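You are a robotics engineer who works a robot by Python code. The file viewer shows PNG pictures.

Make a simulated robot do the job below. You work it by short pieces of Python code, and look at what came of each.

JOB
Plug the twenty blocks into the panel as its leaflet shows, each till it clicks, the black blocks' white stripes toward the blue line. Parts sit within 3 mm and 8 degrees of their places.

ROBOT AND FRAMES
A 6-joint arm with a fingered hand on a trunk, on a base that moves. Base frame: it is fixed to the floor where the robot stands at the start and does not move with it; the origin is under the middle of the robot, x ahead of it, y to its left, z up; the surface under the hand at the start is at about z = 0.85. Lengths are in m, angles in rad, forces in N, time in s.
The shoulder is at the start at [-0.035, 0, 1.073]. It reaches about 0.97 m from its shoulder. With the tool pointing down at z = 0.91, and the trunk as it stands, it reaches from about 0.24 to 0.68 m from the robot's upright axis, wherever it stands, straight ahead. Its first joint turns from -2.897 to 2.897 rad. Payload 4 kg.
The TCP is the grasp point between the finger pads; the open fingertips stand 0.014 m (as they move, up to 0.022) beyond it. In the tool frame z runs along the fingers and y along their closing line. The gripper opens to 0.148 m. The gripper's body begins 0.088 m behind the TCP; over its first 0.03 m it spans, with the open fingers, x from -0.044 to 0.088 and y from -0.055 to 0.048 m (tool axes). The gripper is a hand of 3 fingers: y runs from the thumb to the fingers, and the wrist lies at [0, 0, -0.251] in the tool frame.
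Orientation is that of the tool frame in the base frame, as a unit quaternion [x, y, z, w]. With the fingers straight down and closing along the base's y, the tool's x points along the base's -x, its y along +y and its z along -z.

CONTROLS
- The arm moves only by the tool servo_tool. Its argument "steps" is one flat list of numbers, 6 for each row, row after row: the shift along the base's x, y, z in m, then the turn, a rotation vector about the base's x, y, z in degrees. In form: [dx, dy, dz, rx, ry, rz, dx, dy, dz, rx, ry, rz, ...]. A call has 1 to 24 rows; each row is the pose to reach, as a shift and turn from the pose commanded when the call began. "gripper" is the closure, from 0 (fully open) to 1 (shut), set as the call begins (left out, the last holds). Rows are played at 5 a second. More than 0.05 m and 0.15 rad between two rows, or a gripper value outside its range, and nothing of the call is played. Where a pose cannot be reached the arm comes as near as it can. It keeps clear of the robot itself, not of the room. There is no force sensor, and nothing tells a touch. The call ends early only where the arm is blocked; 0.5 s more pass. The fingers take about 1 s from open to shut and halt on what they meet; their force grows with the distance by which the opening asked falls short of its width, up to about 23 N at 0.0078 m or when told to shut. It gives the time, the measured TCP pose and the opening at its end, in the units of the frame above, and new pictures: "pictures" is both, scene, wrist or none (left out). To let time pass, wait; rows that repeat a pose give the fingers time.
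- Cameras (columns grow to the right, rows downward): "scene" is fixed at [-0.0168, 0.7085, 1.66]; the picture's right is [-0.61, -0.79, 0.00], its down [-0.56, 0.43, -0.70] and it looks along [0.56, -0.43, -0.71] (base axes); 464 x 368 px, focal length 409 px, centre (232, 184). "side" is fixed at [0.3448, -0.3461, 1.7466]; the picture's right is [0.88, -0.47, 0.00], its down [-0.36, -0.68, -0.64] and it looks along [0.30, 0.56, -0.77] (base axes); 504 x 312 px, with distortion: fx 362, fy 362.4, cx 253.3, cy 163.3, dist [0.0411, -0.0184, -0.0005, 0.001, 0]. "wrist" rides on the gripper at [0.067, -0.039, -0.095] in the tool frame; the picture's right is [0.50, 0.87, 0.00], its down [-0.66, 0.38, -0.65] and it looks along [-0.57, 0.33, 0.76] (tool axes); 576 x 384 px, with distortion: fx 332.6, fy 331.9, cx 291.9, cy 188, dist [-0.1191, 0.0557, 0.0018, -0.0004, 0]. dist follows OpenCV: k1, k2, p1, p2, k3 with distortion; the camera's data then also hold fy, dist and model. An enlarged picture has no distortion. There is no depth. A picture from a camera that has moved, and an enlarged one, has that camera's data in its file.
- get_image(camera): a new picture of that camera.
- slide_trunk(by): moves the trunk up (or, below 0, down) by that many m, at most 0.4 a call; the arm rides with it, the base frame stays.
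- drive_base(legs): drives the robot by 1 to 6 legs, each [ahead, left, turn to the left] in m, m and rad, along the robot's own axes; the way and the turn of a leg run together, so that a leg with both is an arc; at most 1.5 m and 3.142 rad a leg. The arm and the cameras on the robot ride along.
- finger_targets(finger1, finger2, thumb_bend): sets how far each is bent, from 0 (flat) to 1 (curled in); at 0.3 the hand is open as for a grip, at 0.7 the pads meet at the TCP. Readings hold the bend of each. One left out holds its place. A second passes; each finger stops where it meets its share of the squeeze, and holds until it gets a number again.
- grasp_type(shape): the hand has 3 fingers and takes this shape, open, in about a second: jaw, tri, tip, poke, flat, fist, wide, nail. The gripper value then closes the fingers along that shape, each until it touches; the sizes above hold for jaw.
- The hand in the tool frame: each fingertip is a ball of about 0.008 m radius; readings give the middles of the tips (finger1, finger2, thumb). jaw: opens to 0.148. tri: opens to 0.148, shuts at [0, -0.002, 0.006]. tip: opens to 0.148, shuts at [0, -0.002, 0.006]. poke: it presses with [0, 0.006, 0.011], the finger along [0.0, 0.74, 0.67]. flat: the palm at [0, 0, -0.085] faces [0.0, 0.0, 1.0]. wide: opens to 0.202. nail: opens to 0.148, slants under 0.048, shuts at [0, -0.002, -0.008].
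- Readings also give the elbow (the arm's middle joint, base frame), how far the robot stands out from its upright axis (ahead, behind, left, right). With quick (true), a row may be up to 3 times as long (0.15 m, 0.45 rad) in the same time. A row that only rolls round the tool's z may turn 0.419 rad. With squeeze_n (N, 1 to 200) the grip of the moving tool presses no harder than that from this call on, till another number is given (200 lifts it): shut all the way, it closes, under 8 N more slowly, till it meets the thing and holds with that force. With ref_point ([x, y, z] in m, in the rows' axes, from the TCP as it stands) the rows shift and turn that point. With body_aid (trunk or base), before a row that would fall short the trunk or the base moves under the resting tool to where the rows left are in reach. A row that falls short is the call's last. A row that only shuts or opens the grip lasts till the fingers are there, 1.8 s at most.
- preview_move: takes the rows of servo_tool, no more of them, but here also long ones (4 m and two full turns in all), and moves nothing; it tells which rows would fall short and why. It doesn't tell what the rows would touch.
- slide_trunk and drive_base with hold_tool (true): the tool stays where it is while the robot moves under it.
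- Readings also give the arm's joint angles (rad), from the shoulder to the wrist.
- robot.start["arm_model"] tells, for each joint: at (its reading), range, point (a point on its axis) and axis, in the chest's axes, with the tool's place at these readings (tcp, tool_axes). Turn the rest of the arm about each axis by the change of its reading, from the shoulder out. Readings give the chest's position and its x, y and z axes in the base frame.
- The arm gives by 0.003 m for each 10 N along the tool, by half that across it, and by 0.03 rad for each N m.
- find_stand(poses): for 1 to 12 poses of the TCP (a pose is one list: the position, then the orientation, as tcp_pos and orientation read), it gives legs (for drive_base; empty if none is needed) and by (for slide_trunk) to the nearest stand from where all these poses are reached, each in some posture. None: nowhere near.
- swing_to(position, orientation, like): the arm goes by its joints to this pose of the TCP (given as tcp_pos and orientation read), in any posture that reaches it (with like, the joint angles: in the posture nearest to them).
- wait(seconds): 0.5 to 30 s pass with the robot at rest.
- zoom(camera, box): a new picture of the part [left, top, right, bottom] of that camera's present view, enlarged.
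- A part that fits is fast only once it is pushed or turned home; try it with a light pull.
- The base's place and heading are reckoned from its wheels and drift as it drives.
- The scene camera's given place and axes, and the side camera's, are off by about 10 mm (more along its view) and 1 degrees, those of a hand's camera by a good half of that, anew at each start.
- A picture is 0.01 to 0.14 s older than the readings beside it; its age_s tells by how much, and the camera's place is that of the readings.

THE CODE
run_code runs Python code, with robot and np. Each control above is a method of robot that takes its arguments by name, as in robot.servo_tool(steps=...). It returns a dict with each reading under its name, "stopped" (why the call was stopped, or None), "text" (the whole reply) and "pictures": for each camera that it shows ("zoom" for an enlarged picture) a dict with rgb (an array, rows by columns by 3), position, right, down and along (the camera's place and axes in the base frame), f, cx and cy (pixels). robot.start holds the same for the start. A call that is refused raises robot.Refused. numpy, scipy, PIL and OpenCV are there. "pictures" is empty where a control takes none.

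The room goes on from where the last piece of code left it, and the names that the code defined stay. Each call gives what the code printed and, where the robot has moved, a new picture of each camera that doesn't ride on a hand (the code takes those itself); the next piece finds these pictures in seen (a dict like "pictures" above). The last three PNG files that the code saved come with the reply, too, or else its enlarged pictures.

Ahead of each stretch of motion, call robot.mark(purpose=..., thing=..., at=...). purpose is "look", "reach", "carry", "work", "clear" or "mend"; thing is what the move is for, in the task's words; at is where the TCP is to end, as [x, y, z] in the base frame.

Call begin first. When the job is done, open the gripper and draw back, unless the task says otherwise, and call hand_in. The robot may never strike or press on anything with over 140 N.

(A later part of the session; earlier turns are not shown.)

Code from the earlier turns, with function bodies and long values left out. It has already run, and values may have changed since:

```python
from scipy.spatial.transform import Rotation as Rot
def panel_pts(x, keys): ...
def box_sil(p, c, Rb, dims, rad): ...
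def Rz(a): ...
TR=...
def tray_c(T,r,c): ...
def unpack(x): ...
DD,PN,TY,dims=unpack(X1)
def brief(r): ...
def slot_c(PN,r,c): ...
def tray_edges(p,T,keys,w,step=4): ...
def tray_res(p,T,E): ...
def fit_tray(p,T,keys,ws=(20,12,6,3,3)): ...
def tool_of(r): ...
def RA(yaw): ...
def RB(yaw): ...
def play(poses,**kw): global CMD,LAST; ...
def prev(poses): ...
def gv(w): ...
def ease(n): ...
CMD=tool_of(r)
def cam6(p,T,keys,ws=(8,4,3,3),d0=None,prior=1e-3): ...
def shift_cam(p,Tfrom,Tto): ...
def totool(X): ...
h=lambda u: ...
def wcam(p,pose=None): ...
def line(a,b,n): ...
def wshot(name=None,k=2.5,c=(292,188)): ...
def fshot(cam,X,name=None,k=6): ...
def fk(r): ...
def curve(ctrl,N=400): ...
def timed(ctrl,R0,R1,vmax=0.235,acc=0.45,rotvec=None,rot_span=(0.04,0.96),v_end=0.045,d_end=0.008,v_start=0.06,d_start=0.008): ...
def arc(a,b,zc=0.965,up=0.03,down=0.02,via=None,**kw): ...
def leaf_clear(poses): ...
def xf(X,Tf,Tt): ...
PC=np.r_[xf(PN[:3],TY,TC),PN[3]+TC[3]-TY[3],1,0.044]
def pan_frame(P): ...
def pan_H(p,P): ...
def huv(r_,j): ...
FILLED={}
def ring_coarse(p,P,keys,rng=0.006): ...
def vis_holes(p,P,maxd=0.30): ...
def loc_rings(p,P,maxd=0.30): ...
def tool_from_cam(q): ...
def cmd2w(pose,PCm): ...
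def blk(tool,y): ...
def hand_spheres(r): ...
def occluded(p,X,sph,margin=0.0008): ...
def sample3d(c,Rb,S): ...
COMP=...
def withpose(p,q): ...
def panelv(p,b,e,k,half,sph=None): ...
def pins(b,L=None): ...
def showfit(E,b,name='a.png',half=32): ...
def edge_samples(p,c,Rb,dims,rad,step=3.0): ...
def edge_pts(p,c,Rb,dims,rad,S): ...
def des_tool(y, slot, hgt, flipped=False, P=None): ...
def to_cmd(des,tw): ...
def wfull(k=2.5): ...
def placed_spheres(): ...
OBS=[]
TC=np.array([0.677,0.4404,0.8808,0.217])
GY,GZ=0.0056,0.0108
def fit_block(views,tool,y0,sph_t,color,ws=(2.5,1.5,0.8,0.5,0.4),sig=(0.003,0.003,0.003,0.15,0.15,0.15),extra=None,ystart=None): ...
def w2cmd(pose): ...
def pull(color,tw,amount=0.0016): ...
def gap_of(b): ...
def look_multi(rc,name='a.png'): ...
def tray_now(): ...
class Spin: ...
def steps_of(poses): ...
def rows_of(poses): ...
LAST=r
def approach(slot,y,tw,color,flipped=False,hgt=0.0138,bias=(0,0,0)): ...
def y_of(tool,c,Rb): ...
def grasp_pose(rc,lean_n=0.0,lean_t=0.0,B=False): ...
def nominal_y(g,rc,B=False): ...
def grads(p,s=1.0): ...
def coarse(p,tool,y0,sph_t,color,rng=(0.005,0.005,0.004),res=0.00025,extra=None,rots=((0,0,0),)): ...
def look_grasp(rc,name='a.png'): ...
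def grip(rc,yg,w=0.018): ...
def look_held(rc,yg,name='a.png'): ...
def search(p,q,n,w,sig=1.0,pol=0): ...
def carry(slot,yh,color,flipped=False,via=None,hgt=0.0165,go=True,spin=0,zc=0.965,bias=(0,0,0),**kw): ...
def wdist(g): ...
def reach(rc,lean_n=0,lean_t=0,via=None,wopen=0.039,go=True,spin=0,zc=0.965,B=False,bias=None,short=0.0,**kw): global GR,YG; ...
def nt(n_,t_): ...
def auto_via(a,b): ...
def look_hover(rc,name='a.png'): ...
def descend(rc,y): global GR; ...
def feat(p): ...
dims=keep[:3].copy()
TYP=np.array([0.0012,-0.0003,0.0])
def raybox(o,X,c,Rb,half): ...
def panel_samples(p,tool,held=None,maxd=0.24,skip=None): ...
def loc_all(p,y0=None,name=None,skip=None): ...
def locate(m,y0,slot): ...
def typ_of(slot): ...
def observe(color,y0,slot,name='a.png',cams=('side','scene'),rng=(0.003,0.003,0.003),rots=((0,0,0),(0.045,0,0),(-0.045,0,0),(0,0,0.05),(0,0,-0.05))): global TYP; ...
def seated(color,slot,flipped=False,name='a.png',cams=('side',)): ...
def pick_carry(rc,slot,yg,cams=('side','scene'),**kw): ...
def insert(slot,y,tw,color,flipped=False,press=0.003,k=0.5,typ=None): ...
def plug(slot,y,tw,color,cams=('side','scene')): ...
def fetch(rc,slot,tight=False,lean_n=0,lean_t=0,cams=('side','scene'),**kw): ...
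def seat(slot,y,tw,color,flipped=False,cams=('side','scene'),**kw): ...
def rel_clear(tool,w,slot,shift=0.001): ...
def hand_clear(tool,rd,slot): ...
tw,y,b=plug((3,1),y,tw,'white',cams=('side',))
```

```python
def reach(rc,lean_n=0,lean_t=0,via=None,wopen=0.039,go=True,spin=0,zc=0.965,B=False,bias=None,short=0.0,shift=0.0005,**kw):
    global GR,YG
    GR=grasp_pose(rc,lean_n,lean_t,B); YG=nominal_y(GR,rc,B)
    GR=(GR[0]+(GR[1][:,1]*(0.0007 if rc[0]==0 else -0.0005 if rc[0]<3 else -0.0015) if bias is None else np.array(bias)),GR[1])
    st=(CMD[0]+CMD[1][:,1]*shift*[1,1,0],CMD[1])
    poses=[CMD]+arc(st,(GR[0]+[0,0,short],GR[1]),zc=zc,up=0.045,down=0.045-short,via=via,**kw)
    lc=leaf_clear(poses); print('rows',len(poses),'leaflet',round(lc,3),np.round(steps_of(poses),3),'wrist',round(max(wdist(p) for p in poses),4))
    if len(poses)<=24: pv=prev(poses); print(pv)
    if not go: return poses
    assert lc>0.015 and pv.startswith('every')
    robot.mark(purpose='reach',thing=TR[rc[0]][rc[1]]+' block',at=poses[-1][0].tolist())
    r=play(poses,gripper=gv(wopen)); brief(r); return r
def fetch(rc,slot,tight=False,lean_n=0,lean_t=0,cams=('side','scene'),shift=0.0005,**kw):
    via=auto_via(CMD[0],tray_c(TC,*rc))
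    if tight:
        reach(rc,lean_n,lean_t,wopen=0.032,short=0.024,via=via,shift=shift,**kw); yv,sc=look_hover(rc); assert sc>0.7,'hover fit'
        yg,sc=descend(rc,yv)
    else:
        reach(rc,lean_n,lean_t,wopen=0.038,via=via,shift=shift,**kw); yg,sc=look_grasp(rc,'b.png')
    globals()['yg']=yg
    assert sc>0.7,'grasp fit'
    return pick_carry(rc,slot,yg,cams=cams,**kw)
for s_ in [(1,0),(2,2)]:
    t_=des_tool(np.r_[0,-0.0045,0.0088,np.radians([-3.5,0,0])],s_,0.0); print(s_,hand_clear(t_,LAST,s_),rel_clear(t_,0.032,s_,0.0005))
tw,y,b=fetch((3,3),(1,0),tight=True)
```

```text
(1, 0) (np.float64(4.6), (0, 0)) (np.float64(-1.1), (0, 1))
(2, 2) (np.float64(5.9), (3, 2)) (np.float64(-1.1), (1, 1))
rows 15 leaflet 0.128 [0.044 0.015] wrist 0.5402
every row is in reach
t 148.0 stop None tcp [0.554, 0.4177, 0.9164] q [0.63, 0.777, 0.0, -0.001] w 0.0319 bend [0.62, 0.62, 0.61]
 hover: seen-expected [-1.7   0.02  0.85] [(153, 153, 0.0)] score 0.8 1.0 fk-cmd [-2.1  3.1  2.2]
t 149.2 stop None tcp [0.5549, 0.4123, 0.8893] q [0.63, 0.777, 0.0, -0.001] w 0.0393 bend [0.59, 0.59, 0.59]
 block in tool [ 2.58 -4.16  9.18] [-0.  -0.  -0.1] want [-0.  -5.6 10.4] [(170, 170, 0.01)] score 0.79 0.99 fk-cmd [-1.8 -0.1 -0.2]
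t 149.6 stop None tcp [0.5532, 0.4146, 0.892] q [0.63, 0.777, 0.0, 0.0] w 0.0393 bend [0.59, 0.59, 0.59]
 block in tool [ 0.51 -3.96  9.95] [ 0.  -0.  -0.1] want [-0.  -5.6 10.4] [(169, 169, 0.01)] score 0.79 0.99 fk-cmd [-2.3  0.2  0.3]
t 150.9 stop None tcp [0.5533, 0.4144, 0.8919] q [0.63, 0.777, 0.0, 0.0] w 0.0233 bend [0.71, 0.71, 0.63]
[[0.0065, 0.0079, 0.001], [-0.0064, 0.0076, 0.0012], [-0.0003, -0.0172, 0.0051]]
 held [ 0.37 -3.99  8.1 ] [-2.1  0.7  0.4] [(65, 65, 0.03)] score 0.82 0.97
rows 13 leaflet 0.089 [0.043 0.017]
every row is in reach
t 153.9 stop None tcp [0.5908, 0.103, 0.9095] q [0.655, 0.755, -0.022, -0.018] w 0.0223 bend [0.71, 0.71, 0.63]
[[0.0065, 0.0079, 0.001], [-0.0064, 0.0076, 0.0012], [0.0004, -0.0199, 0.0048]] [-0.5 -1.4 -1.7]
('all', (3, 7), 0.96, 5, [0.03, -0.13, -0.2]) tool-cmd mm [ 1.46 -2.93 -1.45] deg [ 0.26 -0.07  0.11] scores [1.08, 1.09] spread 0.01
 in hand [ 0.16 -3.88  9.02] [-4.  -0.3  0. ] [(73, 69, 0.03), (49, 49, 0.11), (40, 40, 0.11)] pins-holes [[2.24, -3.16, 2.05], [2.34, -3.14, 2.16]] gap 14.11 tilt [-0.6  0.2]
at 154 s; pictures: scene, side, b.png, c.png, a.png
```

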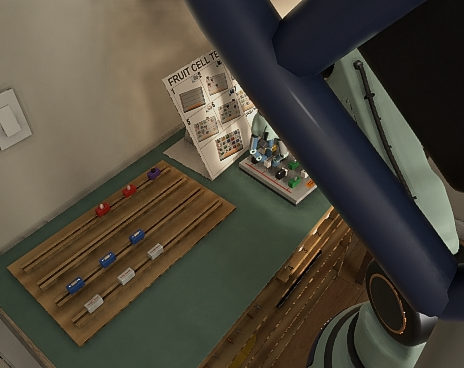

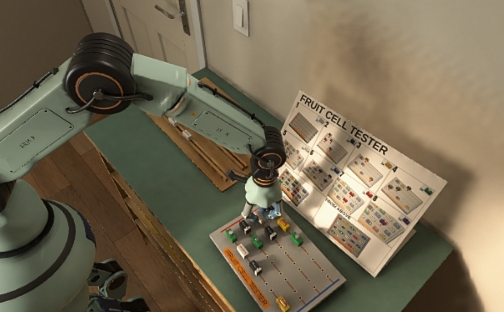

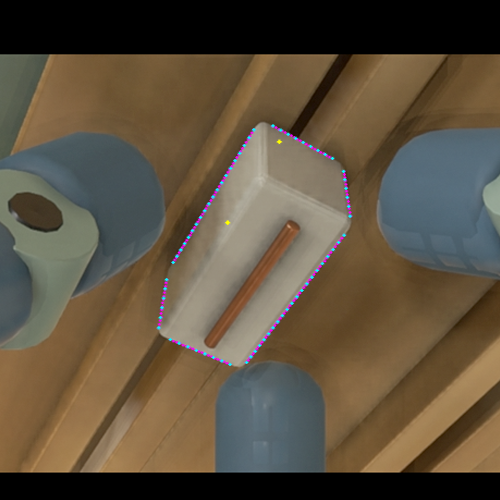

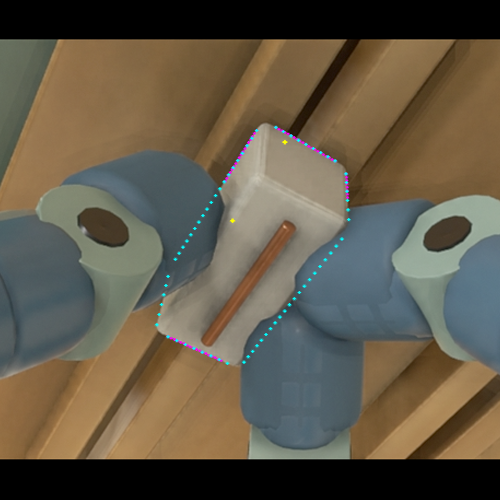

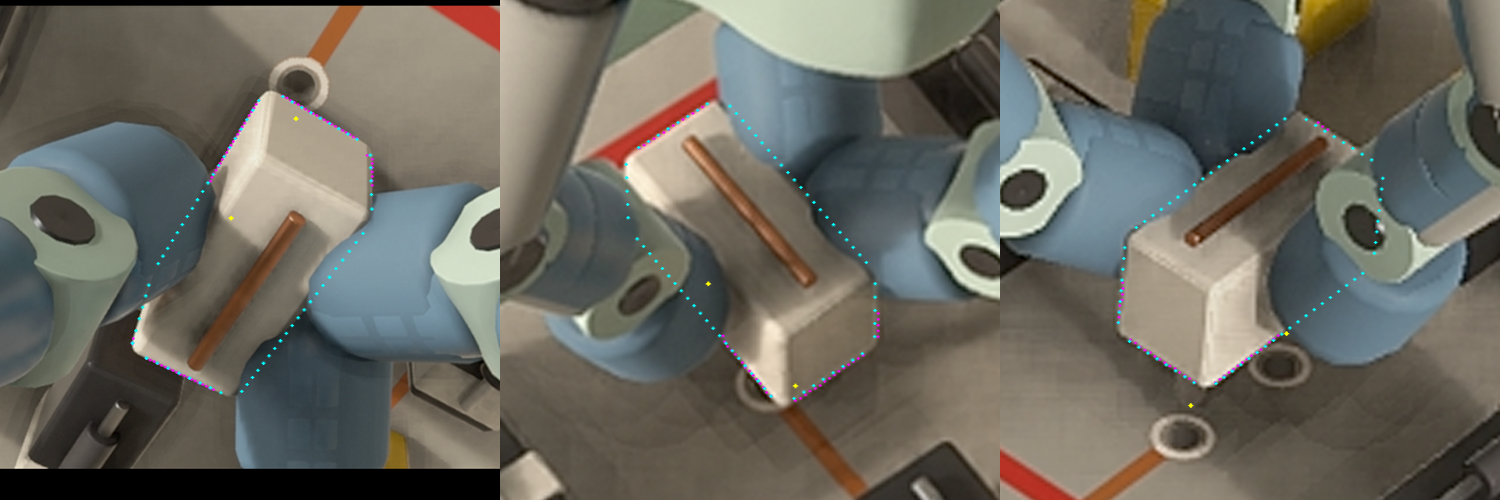

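```python
tw,y,b=plug((1,0),y,tw,'white')
print(rel_clear(tw,0.032,(1,0),0.0005),rel_clear(tw,0.032,(1,0),0.0),hand_clear(tw,LAST,(1,0)))
```

```text
t 154.8 stop None tcp [0.5899, 0.1075, 0.9092] q [0.658, 0.752, -0.027, -0.022] w 0.0223 bend [0.71, 0.71, 0.63]
[-1.2 -0.3 -1. ]
('all', (2, 7), 0.96, 5, [-0.06, 0.02, 0.04]) tool-cmd mm [ 0.5  -0.7  -1.03] deg [-0.09 -0.07 -0.02] scores [1.06, 1.05] spread 0.02
 in hand [ 0.11 -3.87  9.16] [-4.2 -1.1  0.1] [(73, 66, 0.02), (49, 49, 0.13), (40, 40, 0.01)] pins-holes [[-0.32, 1.02, 1.86], [-0.37, 1.02, 2.24]] gap 14.04 tilt [-0.3  1.1]
t 156.5 stop None tcp [0.5901, 0.1062, 0.8947] q [0.654, 0.755, -0.023, -0.031] w 0.0225 bend [0.71, 0.71, 0.63]
[[0.0065, 0.0079, 0.001], [-0.0064, 0.0076, 0.0012], [0.0003, -0.0183, 0.0042]] [-1.5  0.   2.6]
SEAT ('all', (2, 7), 0.9, 5, [-0.02, -0.07, -0.22]) tool-cmd [ 0.4  -0.51  2.24] in hand [ 0.06 -3.93  8.8 ] [-4.3 -1.3 -0. ] [(68, 60, 0.03), (47, 47, 0.09), (36, 35, 0.21)] scores [0.91] gap 0.14 off [-0.01 -0.03]
t 157.4 stop None tcp [0.5896, 0.105, 0.897] q [0.655, 0.755, -0.023, -0.032] w 0.022 bend [0.71, 0.71, 0.64]
SEAT ('all', (2, 7), 0.9, 5, [-0.02, -0.06, -0.21]) tool-cmd [ 0.22 -0.37 -1.51] in hand [-0.12 -3.7   9.46] [-4.3 -1.4 -0.1] [(69, 61, 0.03), (47, 47, 0.09), (39, 36, 0.22)] scores [0.9] gap 0.16 off [-0.01 -0.03]
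HELD
(np.float64(-1.0), (0, 1)) (np.float64(-0.5), (0, 1)) (np.float64(4.5), (0, 0))
at 157 s; pictures: scene, side, c.png, a.png, b.png
```

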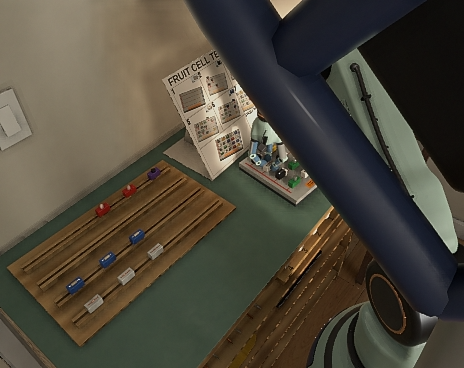

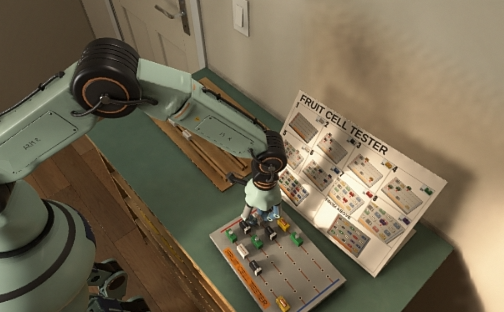

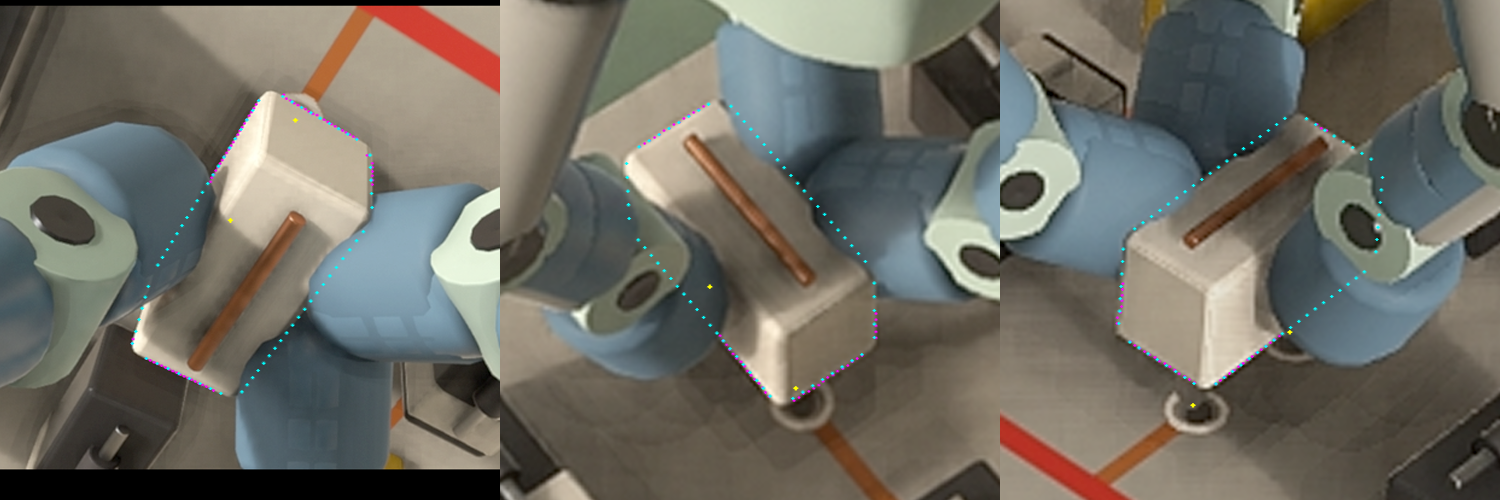

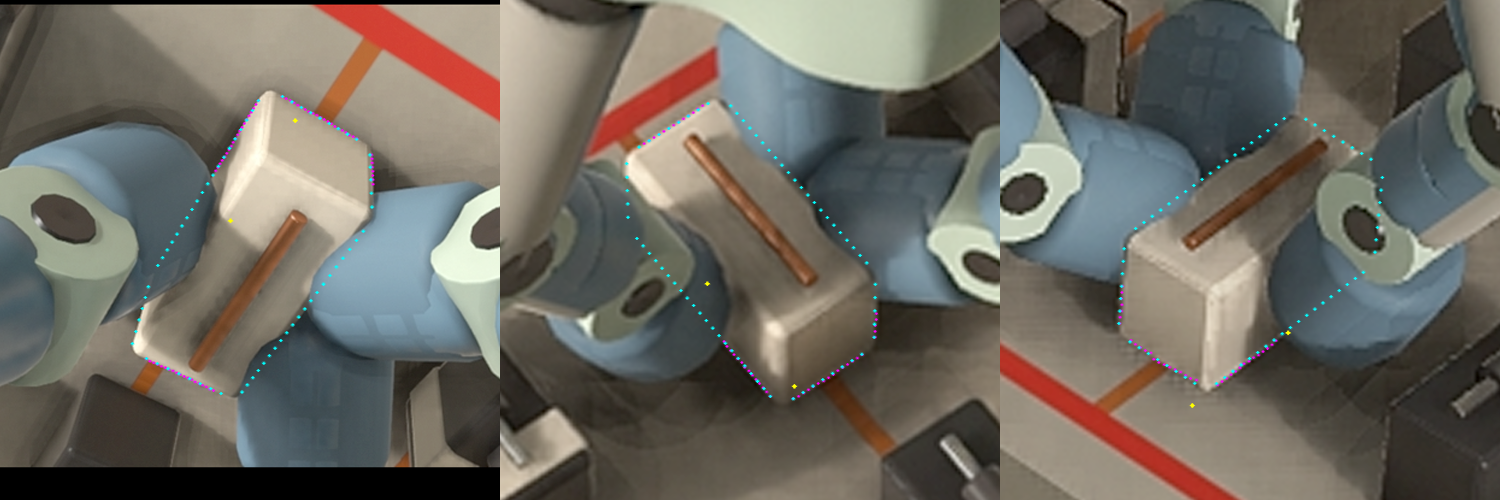

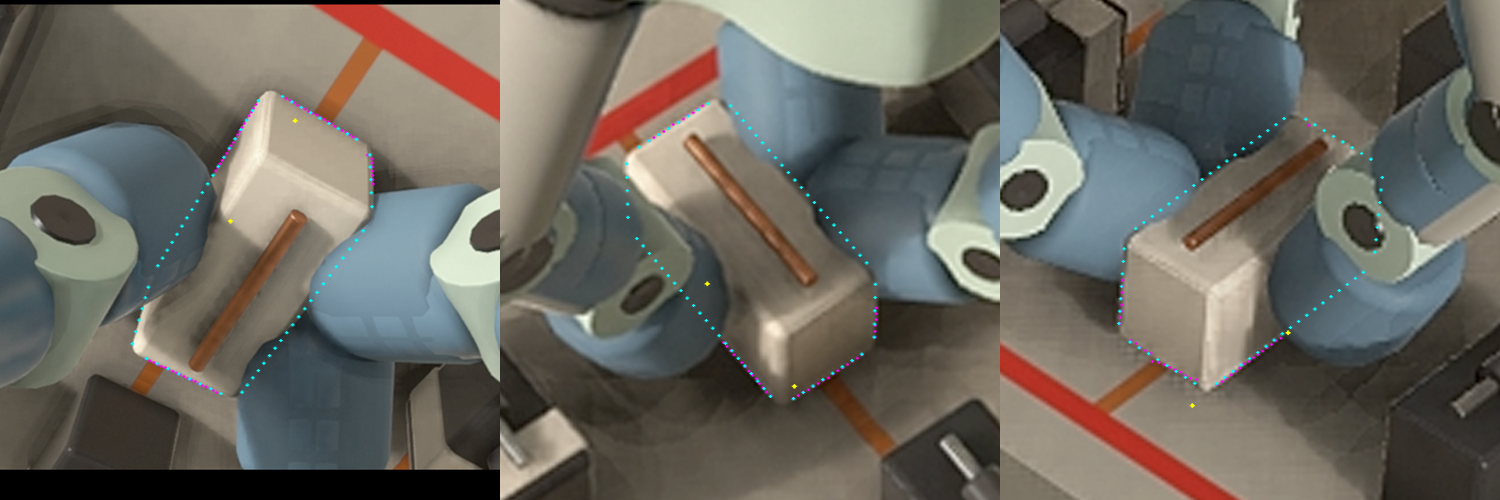

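```python
def timed(ctrl,R0,R1,vmax=0.235,acc=0.45,dec=0.26,rotvec=None,rot_span=(0.04,0.96),v_end=0.04,d_end=0.008,v_start=0.06,d_start=0.008):
    P,u=curve(ctrl); du=u[1]
    hs=np.r_[0,np.cumsum(np.linalg.norm(np.diff(P[:,:2],axis=0),axis=1))]; hs/=max(hs[-1],1e-9)
    w=np.clip((hs-rot_span[0])/(rot_span[1]-rot_span[0]),0,1); w=0.6*w+0.4*w*w*(3-2*w)
    rv=Rot.from_matrix(R1@R0.T).as_rotvec() if rotvec is None else None
    Rf=(lambda a:Rot.from_rotvec(rv*a).as_matrix()@R0) if rotvec is None else rotvec
    ang=np.linalg.norm(rv) if rotvec is None else rotvec.ang
    kap=np.linalg.norm(np.gradient(np.gradient(P,du,axis=0),du,axis=0),axis=1)
    v=np.minimum(vmax,np.sqrt(np.where(u>u[-1]-0.1,dec,acc*1.3)/np.maximum(kap,1e-6)))
    v=np.minimum(v,0.70/np.maximum(np.gradient(w,du)*ang,1e-6))
    v[u<d_start]=np.minimum(v[u<d_start],v_start); v[u>u[-1]-d_end]=np.minimum(v[u>u[-1]-d_end],v_end)
    v[0]=v[-1]=0.01
    for i in range(1,len(v)): v[i]=min(v[i],np.sqrt(v[i-1]**2+2*acc*du))
    for i in range(len(v)-2,-1,-1): v[i]=min(v[i],np.sqrt(v[i+1]**2+2*dec*du))
    t=np.r_[0,np.cumsum(du/((v[1:]+v[:-1])/2))]; n=int(np.ceil(t[-1]/0.2))
    ts=np.linspace(0,t[-1],n+1)[1:]
    return [(np.array([np.interp(a,t,P[:,i]) for i in range(3)]),Rf(np.interp(a,t,w))) for a in ts]
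def descend(rc,y):
    global GR
    c=blk(CMD,y)[0]; want=YG[:3]+[0,GY-0.0046,0]
    p=c-GR[1]@want; p=0.45*p+0.55*GR[0]; GR=(p,GR[1])
    robot.mark(purpose='reach',thing=TR[rc[0]][rc[1]]+' block',at=p.tolist())
    poses=line(CMD,GR,4); poses=[(np.r_[p[:2],q[2]] if i>0 else np.r_[(p[:2]+CMD[0][:2])/2,q[2]],R) for i,(q,R) in enumerate(poses)]
    r=play(poses,gripper=gv(0.039)); brief(r); return look_grasp(rc,'b.png')
def typ_of(slot): return np.array([0.0003+0.0003*slot[1],-0.0003,-0.0004])
_carry=carry
def carry(*a,**k): k.setdefault('hgt',0.017); return _carry(*a,**k)
GZ=0.0106
tw,y,b=fetch((3,2),(2,2),tight=True,shift=0.0,cams=('side',))
```

```text
rows 16 leaflet 0.083 [0.046 0.016] wrist 0.5855
every row is in reach
t 161.4 stop None tcp [0.5355, 0.4986, 0.9148] q [0.629, 0.777, 0.0, -0.001] w 0.0349 bend [0.61, 0.61, 0.6]
 hover: seen-expected [-1.32  1.54 -0.21] [(156, 156, 0.0)] score 0.83 1.0 fk-cmd [-2.7  2.7  1. ]
t 162.7 stop None tcp [0.5368, 0.4974, 0.8912] q [0.629, 0.777, 0.0, -0.001] w 0.0405 bend [0.6, 0.59, 0.59]
 block in tool [ 0.6  -3.52 10.18] [-0.2 -0.1 -0.1] want [-0.  -5.6 10.6] [(170, 169, 0.01)] score 0.79 0.98 fk-cmd [-3.   1.6 -0.5]
t 163.8 stop None tcp [0.5368, 0.4975, 0.8912] q [0.629, 0.777, 0.0, -0.001] w 0.024 bend [0.71, 0.71, 0.63]
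[[0.0064, 0.0085, 0.0006], [-0.0072, 0.0076, 0.0013], [0.0001, -0.019, 0.0052]]
 held [ 0.16 -4.6   8.36] [-3.9 -0.2 -0.5] [(68, 61, 0.01)] score 0.69 0.89
rows 18 leaflet 0.124 [0.046 0.012]
every row is in reach
t 167.9 stop None tcp [0.5604, -0.0073, 0.9123] q [0.66, 0.751, -0.021, -0.02] w 0.02 bend [0.71, 0.71, 0.64]
[[0.0059, 0.0078, 0.0017], [-0.0068, 0.0077, 0.0014], [0.0001, -0.0195, 0.0058]] [-2.1 -0.   0.6]
('rings', 7) tool-cmd mm [ 0.72 -1.29  0.5 ] deg [ 0.03  0.03 -0.11] scores [0.99, 1.01] spread 0.01
 in hand [-0.27 -4.28  9.66] [-3.9 -2.6  0.5] [(70, 66, 0.02), (50, 46, 0.01)] pins-holes [[0.49, -2.23, 4.19], [0.24, -2.24, 5.0]] gap 16.58 tilt [-0.7  2.4]
at 168 s; pictures: scene, side, b.png, c.png, a.png
```

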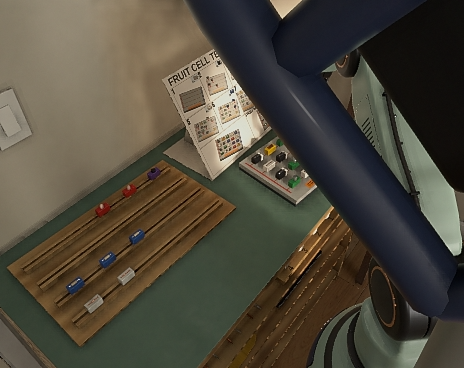

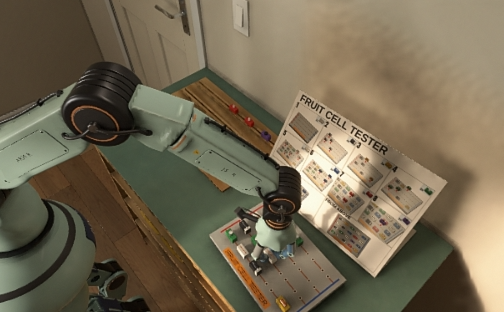

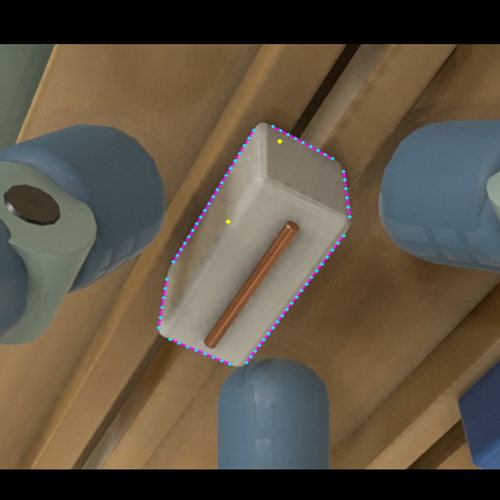

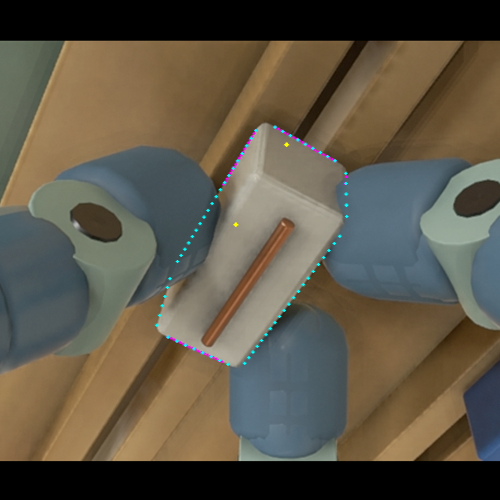

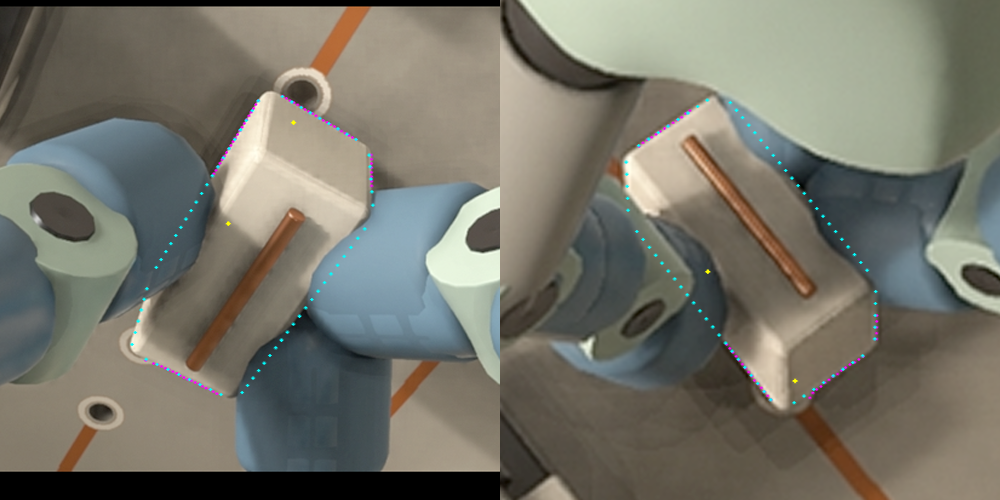

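```python
def refit(color,slot,tw,y,pitch0,cams=('side',),sp_=0.01):
    z=wcam(wshot(None,2.5,(285,150)),tw); c=blk(tw,y)[0]; vs=[z]+[fshot(k,c) for k in cams]
    y0=y.copy(); y0[4]=pitch0
    y2,info,E,sd=fit_block(vs,tw,y0,hand_spheres(LAST),color,ws=(0.7,0.5,0.4),sig=(0.003,0.003,0.002,0.08,sp_,0.12),extra=placed_spheres(),ystart=y)
    print('refit',(y2[:3]*1000).round(2),np.degrees(y2[3:]).round(1),info,'pin shift',((pins(blk(tw,y2))-pins(blk(tw,y)))*1000).round(2).tolist()); return y2
y=refit('white',(2,2),tw,y,0.0)
tw,y,b=plug((2,2),y,tw,'white',cams=('side',))
print(rel_clear(tw,0.032,(2,2),0.0005),rel_clear(tw,0.032,(2,2),0.0),hand_clear(tw,LAST,(2,2)))
```

```text
refit [-0.27 -4.23  9.48] [-3.9 -0.6 -0.4] [(69, 65, 0.05), (50, 48, 0.1)] pin shift [[-0.18, 0.72, 0.49], [0.07, 0.74, -0.18]]
t 169.8 stop None tcp [0.5615, -0.0069, 0.8961] q [0.66, 0.751, -0.022, -0.026] w 0.0207 bend [0.71, 0.7, 0.64]
[[0.0068, 0.0081, 0.0021], [-0.0068, 0.0077, 0.0014], [0.0001, -0.0195, 0.0058]] [-1.6  1.3  2.3]
SEAT ('rings', 9) tool-cmd [ 1.01 -0.89  2.71] in hand [-0.1  -4.49  8.77] [-3.8 -0.7 -0.6] [(67, 62, 0.02), (42, 42, 0.11)] scores [0.93] gap 0.09 off [-0.03  0.03]
t 170.6 stop None tcp [0.5602, -0.006, 0.8961] q [0.66, 0.751, -0.021, -0.026] w 0.0208 bend [0.71, 0.7, 0.64]
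SEAT ('rings', 8) tool-cmd [ 1.   -0.88 -1.27] in hand [-0.14 -4.41  9.71] [-3.8 -0.7 -0.7] [(68, 66, 0.03), (44, 44, 0.09)] scores [0.95] gap 0.08 off [-0.01  0.02]
HELD
(np.float64(-0.6), (1, 1)) (np.float64(-0.2), (1, 1)) (np.float64(5.8), (3, 2))
at 171 s; pictures: scene, side, a.png, b.png
```

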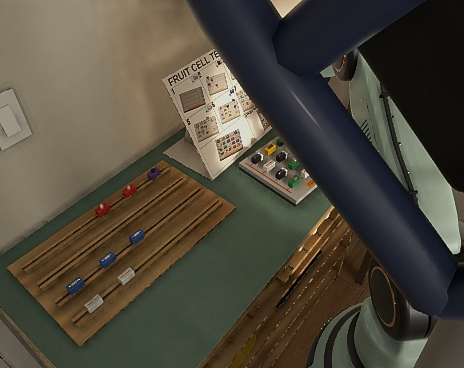

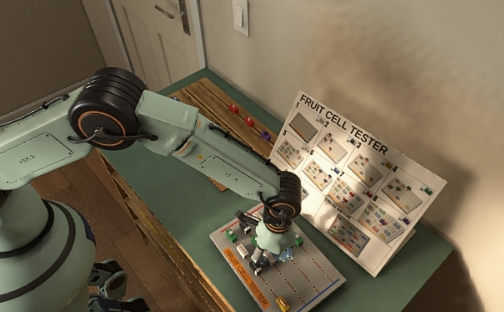

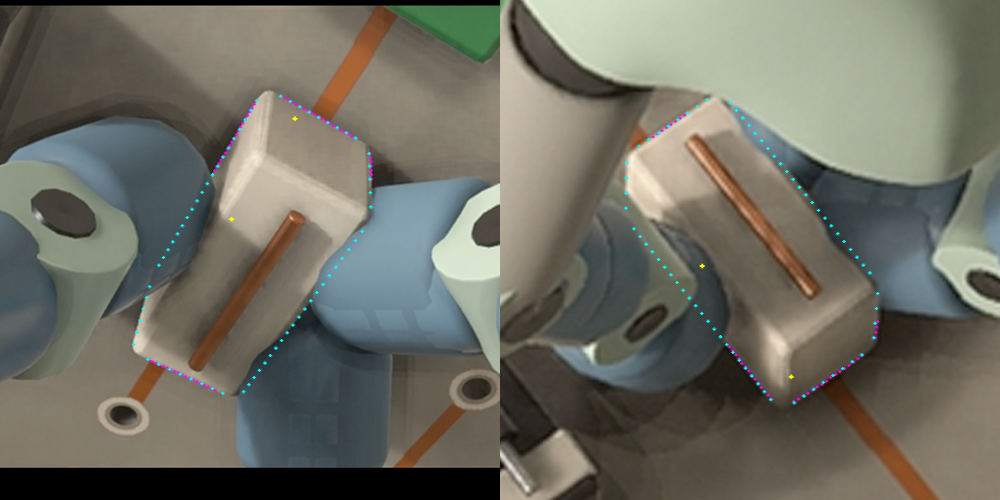

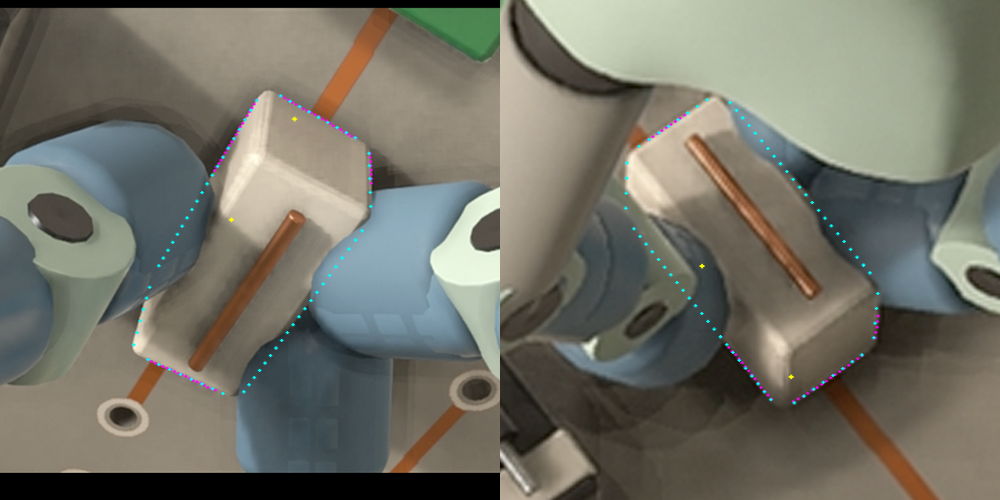

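```python
def observe(color,y0,slot,name='a.png',cams=('side','scene'),rng=(0.003,0.003,0.003),rots=((0,0,0),(0.045,0,0),(-0.045,0,0),(0,0,0.05),(0,0,-0.05))):
    global TYP
    TYP=typ_of(slot)
    m=wfull(); p,li=locate(m,y0,slot); tw=tool_from_cam(p)
    z=withpose(wshot(None,2.5,(285,150)),p); c=blk(tw,y0)[0]; sp=hand_spheres(LAST); ex=placed_spheres()
    vs=[z]+[fshot(k,c) for k in cams]
    sig=(0.003,0.003,0.002,0.08,0.016,0.12); res=[]
    for ys,ws in ((y0,(1.5,0.8,0.5,0.4)),(None,(1.0,0.6,0.4))):
        if ys is None: ys,s0=coarse(z,tw,y0,sp,color,rng=rng,res=0.0004,rots=rots)
        y,info,E,sd=fit_block(vs,tw,y0,sp,color,ws=ws,sig=sig,extra=ex,ystart=ys)
        res.append((info[0][1]/info[0][0]-info[0][2]+0.002*sum(i[1] for i in info[1:]),y,info,E,sd))
    sc,y,info,E,sd=max(res,key=lambda a:a[0])
    b=blk(tw,y); showfit(E,b,name)
    hl=panel_pts(PN,[(slot[0],2*slot[1]),(slot[0],2*slot[1]+1)]); pn=pins(b)
    if pn[0,1]<pn[1,1]: pn=pn[::-1]
    tp=cmd2w(CMD,PC); up=b[1][:,2]; spread=np.abs(pins(blk(tw,res[0][1]))-pins(blk(tw,res[1][1]))).max()
    print(li,'tool-cmd mm',((tw[0]-tp[0])*1000).round(2),'deg',np.degrees(Rot.from_matrix(tw[1]@tp[1].T).as_rotvec()).round(2),'scores',[round(a[0],2) for a in res],'spread',round(spread*1000,2))
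    print(' in hand',(y[:3]*1000).round(2),np.degrees(y[3:]).round(1),info,'pins-holes',((pn-hl)*1000).round(2).tolist(),'gap',round(gap_of(b)*1000,2),'tilt',np.degrees(up[:2]).round(1))
    OBS.append(dict(cmd=CMD,tw=tw,y=y,r=LAST,slot=slot,color=color,err=pn-hl,sc=sc,spread=spread,li=li))
    return tw,y,b
GZ=0.0103
tw,y,b=fetch((3,0),(0,3),tight=True,shift=0.0,cams=('side',),lean_n=1.5,lean_t=-3.5,vmax=0.245)
print(wdist(w2cmd(des_tool(y,(0,3),0.0))))
```

```text
rows 22 leaflet 0.133 [0.048 0.013] wrist 0.606
every row is in reach
t 176.0 stop None tcp [0.4982, 0.6646, 0.9155] q [0.627, 0.779, -0.009, 0.03] w 0.0313 bend [0.62, 0.61, 0.62]
 hover: seen-expected [ 0.39  3.06 -0.11] [(158, 158, 0.0)] score 0.81 1.0 fk-cmd [-3.3  1.5  0.4]
t 177.2 stop None tcp [0.5019, 0.6638, 0.8919] q [0.627, 0.779, -0.009, 0.031] w 0.0383 bend [0.6, 0.59, 0.6]
 block in tool [ 0.75 -4.65 10.31] [1.4 3.4 0.1] want [ 0.3 -5.7 10.3] [(170, 170, 0.01)] score 0.8 0.99 fk-cmd [-1.4  1.4  0.2]
t 178.5 stop None tcp [0.5014, 0.6639, 0.892] q [0.627, 0.779, -0.009, 0.031] w 0.0206 bend [0.7, 0.68, 0.65]
[[0.0073, 0.0084, 0.003], [-0.0104, 0.0091, 0.003], [0.0006, -0.0178, 0.0057]]
 held [ 0.16 -3.94  8.56] [-2.5  4.6  0.4] [(68, 68, 0.01)] score 0.78 0.99
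rows 22 leaflet 0.069 [0.048 0.01 ]
every row is in reach
t 183.4 stop None tcp [0.6541, -0.0491, 0.9123] q [0.655, 0.755, -0.043, 0.005] w 0.0206 bend [0.69, 0.68, 0.65]
[[0.0087, 0.0081, 0.0032], [-0.0104, 0.0091, 0.003], [-0.0004, -0.0183, 0.0062]] [-2.3 -0.9  0.5]
('all', (7, 1), 0.88, 6, [-0.07, 0.0, -0.22]) tool-cmd mm [ 0.9  -1.79  0.62] deg [0.08 0.04 0.01] scores [0.98, 0.98] spread 0.01
 in hand [ 0.15 -3.71  9.92] [-2.6  3.4 -0.4] [(69, 65, 0.03), (38, 33, 0.1)] pins-holes [[-0.24, -1.62, 4.62], [-0.05, -1.59, 4.67]] gap 16.64 tilt [0.9 0.3]
0.6943018295727844
at 183 s; pictures: scene, side, b.png, c.png, a.png
```

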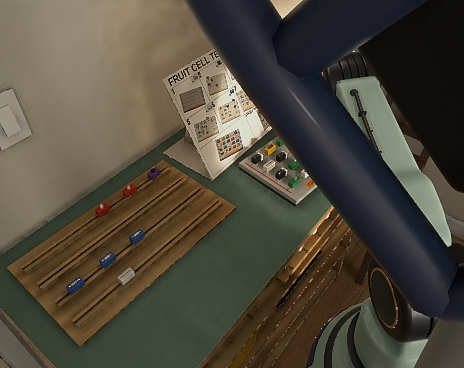

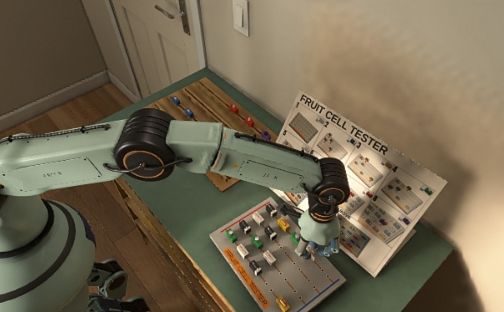

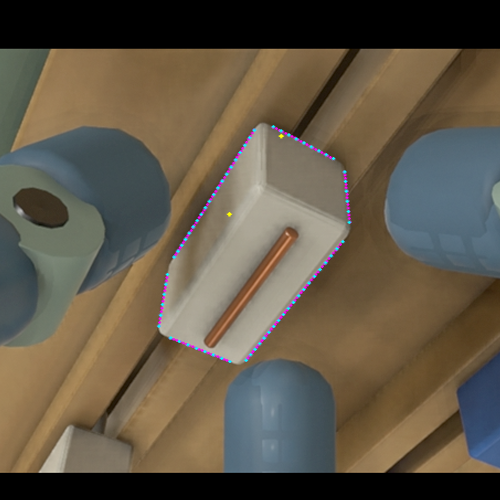

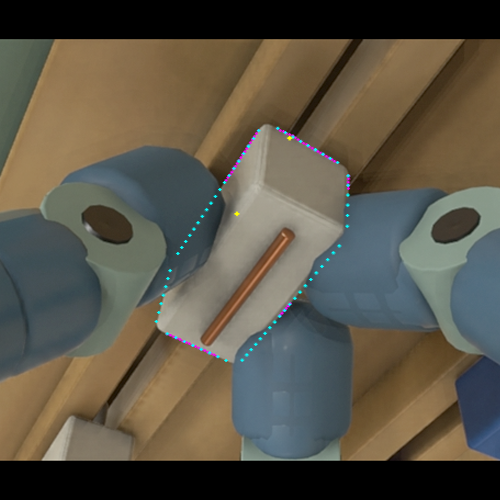

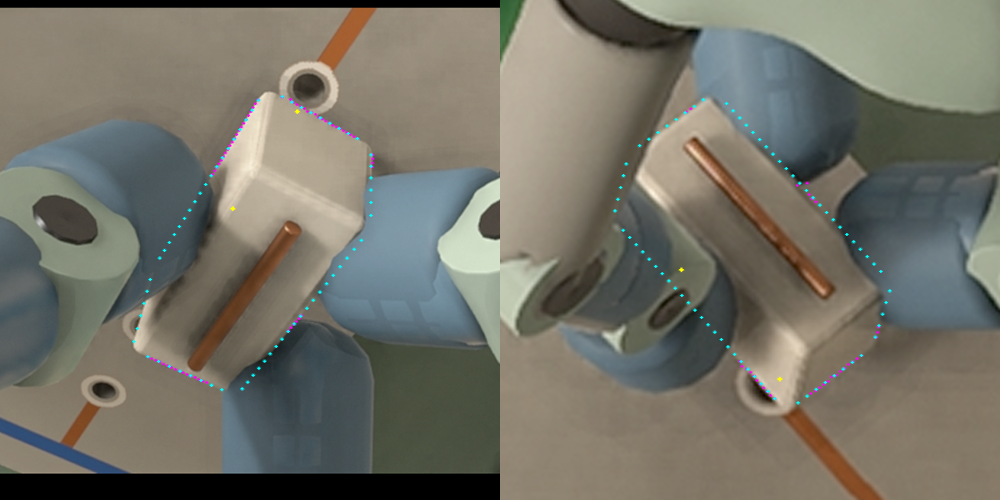

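```python
tw,y,b=plug((0,3),y,tw,'white',cams=('side',))
print(rel_clear(tw,0.038,(0,3),0.0005),rel_clear(tw,0.032,(0,3),0.0))
```

```text
t 185.5 stop None tcp [0.655, -0.0481, 0.8959] q [0.658, 0.752, -0.038, 0.008] w 0.0206 bend [0.7, 0.69, 0.64]
[[0.0077, 0.0086, 0.0029], [-0.01, 0.0088, 0.0034], [-0.0003, -0.0174, 0.0059]] [-1.2  0.   3.7]
SEAT ('rings', 7) tool-cmd [ 1.16 -0.87  2.5 ] in hand [ 0.02 -3.93  8.9 ] [-2.5  3.7 -0.4] [(66, 66, 0.03), (39, 36, 0.08)] scores [0.94] gap 0.14 off [-0.08  0.02]
t 186.4 stop None tcp [0.6543, -0.0476, 0.8957] q [0.659, 0.751, -0.039, 0.007] w 0.0206 bend [0.69, 0.68, 0.65]
SEAT ('rings', 7) tool-cmd [ 1.   -0.88 -1.17] in hand [ 0.05 -3.7   9.94] [-2.5  3.6 -0.5] [(72, 72, 0.03), (46, 43, 0.01)] scores [0.94] gap 0.13 off [-0.06  0.01]
HELD
(np.float64(4.8), (0, 2)) (np.float64(4.4), (0, 2))
at 186 s; pictures: scene, side, a.png, b.png
```

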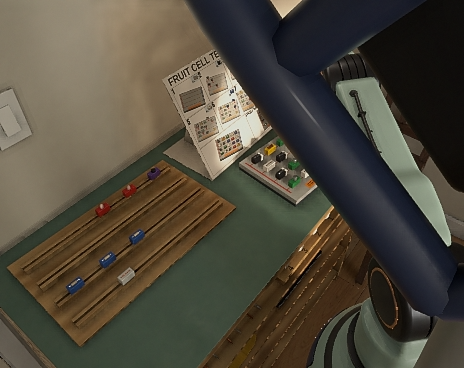

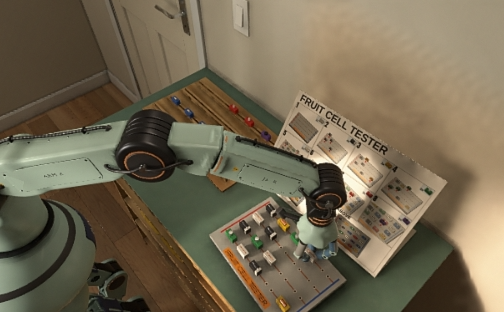

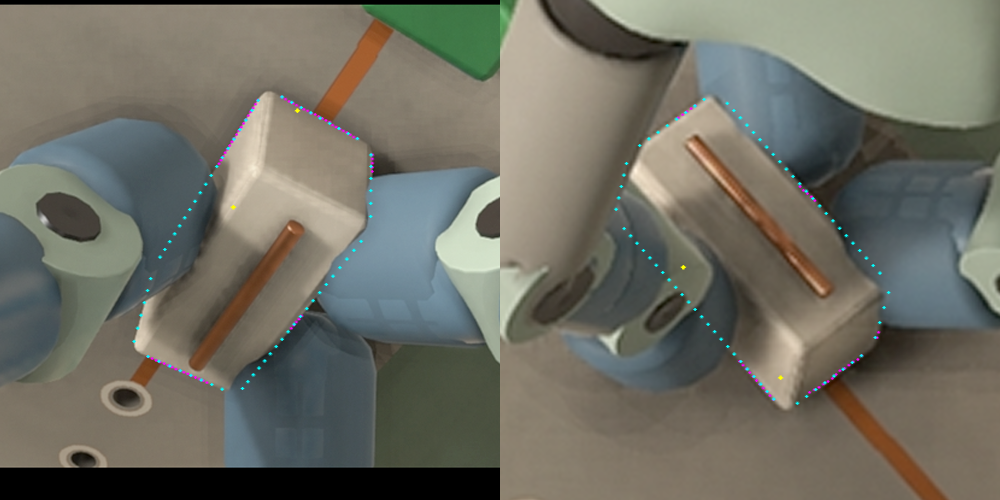

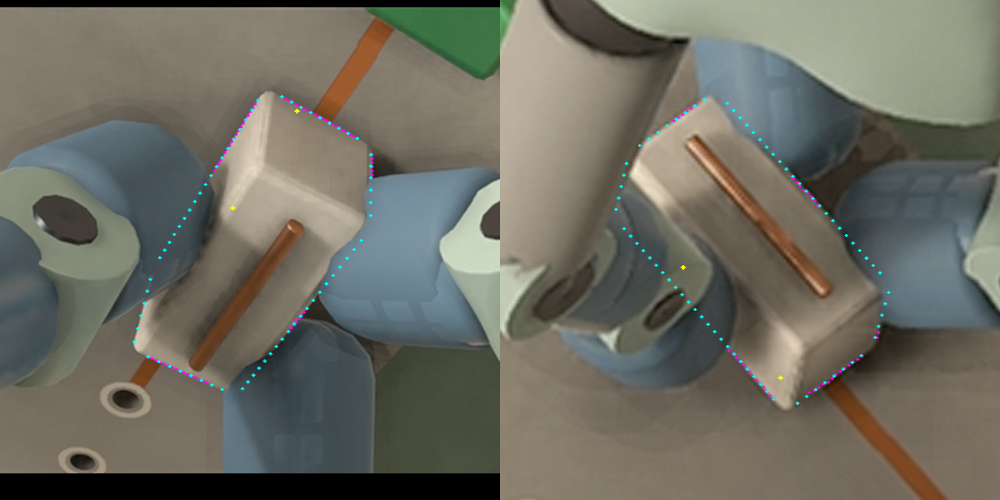

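```python
def cbias(rc): return RA(TC[3])[:,1]*[0.0018,0.0008,-0.0001,-0.0007,-0.0005][rc[1]]
def fetch(rc,slot,tight=False,lean_n=0,lean_t=0,cams=('side','scene'),shift=0.0005,**kw):
    via=auto_via(CMD[0],tray_c(TC,*rc))
    if tight:
        reach(rc,lean_n,lean_t,wopen=0.032,short=0.024,via=via,shift=shift,bias=cbias(rc),**kw); yv,sc=look_hover(rc); assert sc>0.7,'hover fit'
        yg,sc=descend(rc,yv)
    else:
        reach(rc,lean_n,lean_t,wopen=0.038,via=via,shift=shift,bias=cbias(rc),**kw); yg,sc=look_grasp(rc,'b.png')
    globals()['yg']=yg
    assert sc>0.7,'grasp fit'
    return pick_carry(rc,slot,yg,cams=cams,**kw)
tw,y,b=fetch((3,1),(1,4),tight=False,cams=('side',),lean_n=1.5,lean_t=-3.5,vmax=0.245)
print(wdist(w2cmd(des_tool(y,(1,4),0.0))))
```

```text
rows 22 leaflet 0.062 [0.048 0.011] wrist 0.6929
every row is in reach
t 191.9 stop None tcp [0.5194, 0.5792, 0.8903] q [0.626, 0.779, -0.01, 0.033] w 0.038 bend [0.6, 0.6, 0.6]
 block in tool [ 2.15 -5.69  9.84] [1.6 3.5 0.3] want [ 0.3 -5.7 10.3] [(170, 170, 0.01)] score 0.81 0.99 fk-cmd [-1.1  0.1  1. ]
t 193.2 stop None tcp [0.5191, 0.5792, 0.8904] q [0.625, 0.78, -0.008, 0.033] w 0.0217 bend [0.7, 0.71, 0.63]
[[0.0086, 0.0068, 0.0015], [-0.006, 0.0062, 0.002], [0.0005, -0.0195, 0.0058]]
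 held [ 2.34 -5.04  7.69] [-1.6  4.5 -0.1] [(67, 67, 0.02)] score 0.8 0.98
rows 22 leaflet 0.11 [0.047 0.01 ]
every row is in reach
t 198.1 stop None tcp [0.6189, -0.1092, 0.91] q [0.656, 0.754, -0.043, 0.003] w 0.0222 bend [0.71, 0.71, 0.63]
[[0.0081, 0.0062, 0.0026], [-0.0037, 0.0065, 0.0018], [-0.0002, -0.0201, 0.0049]] [-2.3  1.9 -1.1]
('all', (4, 2), 0.91, 3, [-0.05, 0.04, 0.13]) tool-cmd mm [ 0.64 -0.24 -1.38] deg [0.03 0.13 0.12] scores [0.75, 1.03] spread 1.41
 in hand [ 2.28 -6.12  8.3 ] [-3.4  2.4 -1.4] [(71, 70, 0.02), (30, 30, 0.09)] pins-holes [[-2.49, -0.67, 3.34], [-1.98, -0.59, 3.71]] gap 15.52 tilt [0.1 1.1]
0.704562242494622
at 198 s; pictures: scene, side, b.png, c.png, a.png
```

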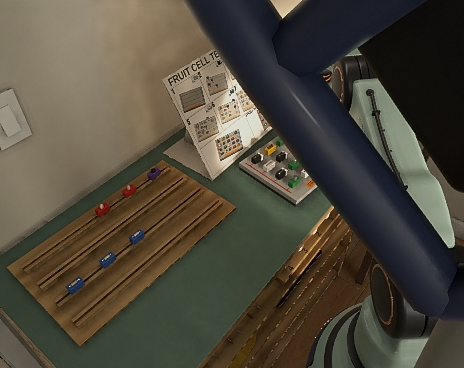

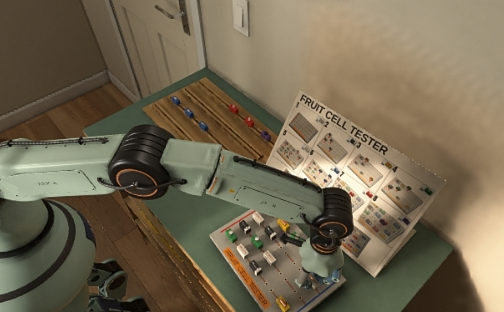

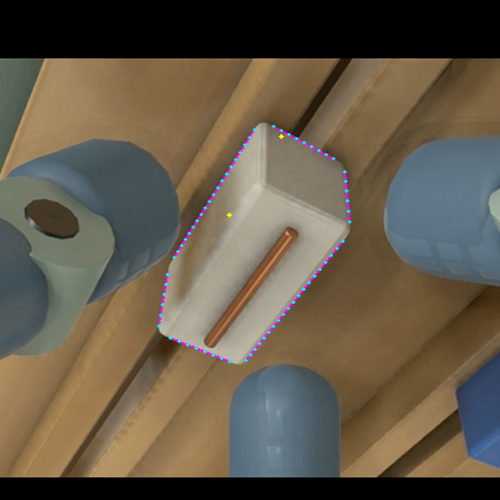

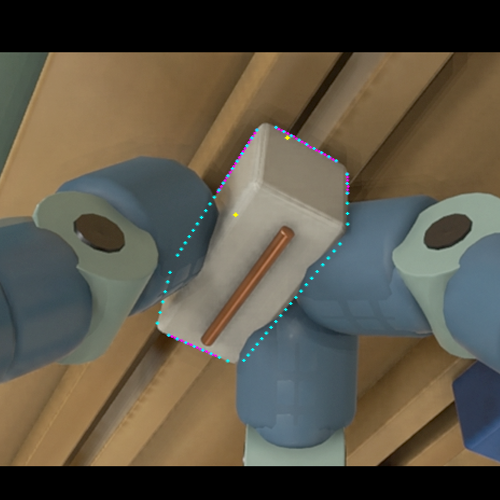

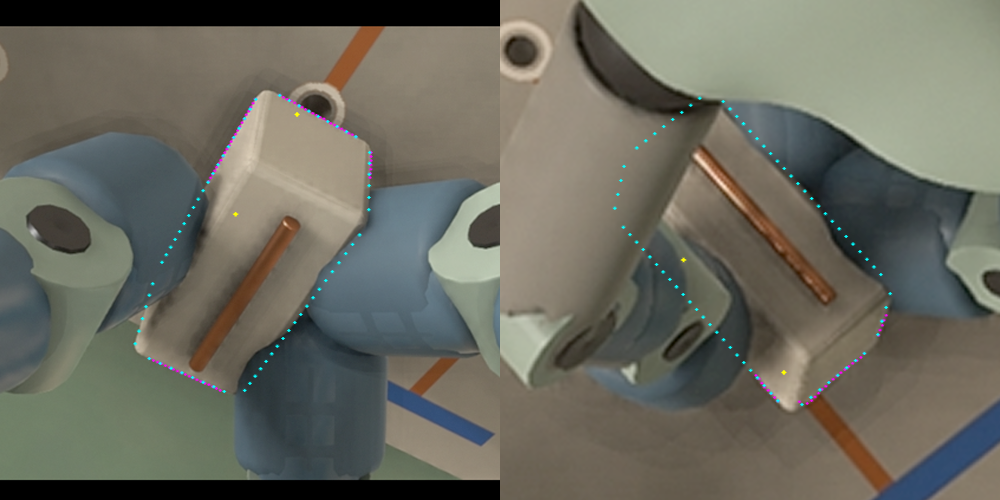

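```python
tw,y,b=plug((1,4),y,tw,'white',cams=('side',))
print(rel_clear(tw,0.038,(1,4),0.0005),rel_clear(tw,0.032,(1,4),0.0))
```

```text
t 200.1 stop None tcp [0.6206, -0.1103, 0.8937] q [0.665, 0.746, -0.035, -0.002] w 0.0226 bend [0.71, 0.71, 0.63]
[[0.0081, 0.0062, 0.0026], [-0.0037, 0.0065, 0.0018], [-0.0002, -0.0201, 0.0049]] [-2.1  1.2  2.3]
SEAT ('all', (4, 2), 0.9, 3, [0.01, 0.02, -0.08]) tool-cmd [ 1.13 -0.04  2.07] in hand [ 2.08 -6.28  7.82] [-3.1  2.6 -1.3] [(71, 67, 0.02), (30, 28, 0.0)] scores [0.92] gap 0.13 off [-0.04 -0.01]
t 200.8 stop None tcp [0.6206, -0.1102, 0.894] q [0.665, 0.746, -0.034, -0.002] w 0.0227 bend [0.71, 0.71, 0.62]
SEAT ('all', (4, 2), 0.9, 3, [-0.02, 0.03, -0.01]) tool-cmd [ 1.13  0.02 -1.91] in hand [ 2.03 -6.27  8.09] [-3.2  2.5 -1.3] [(71, 65, 0.02), (30, 28, 0.0)] scores [0.9] gap 0.16 off [-0.05  0.  ]
HELD
(np.float64(-5.3), (0, 3)) (np.float64(-3.5), (0, 3))
at 201 s; pictures: scene, side, a.png, b.png
```

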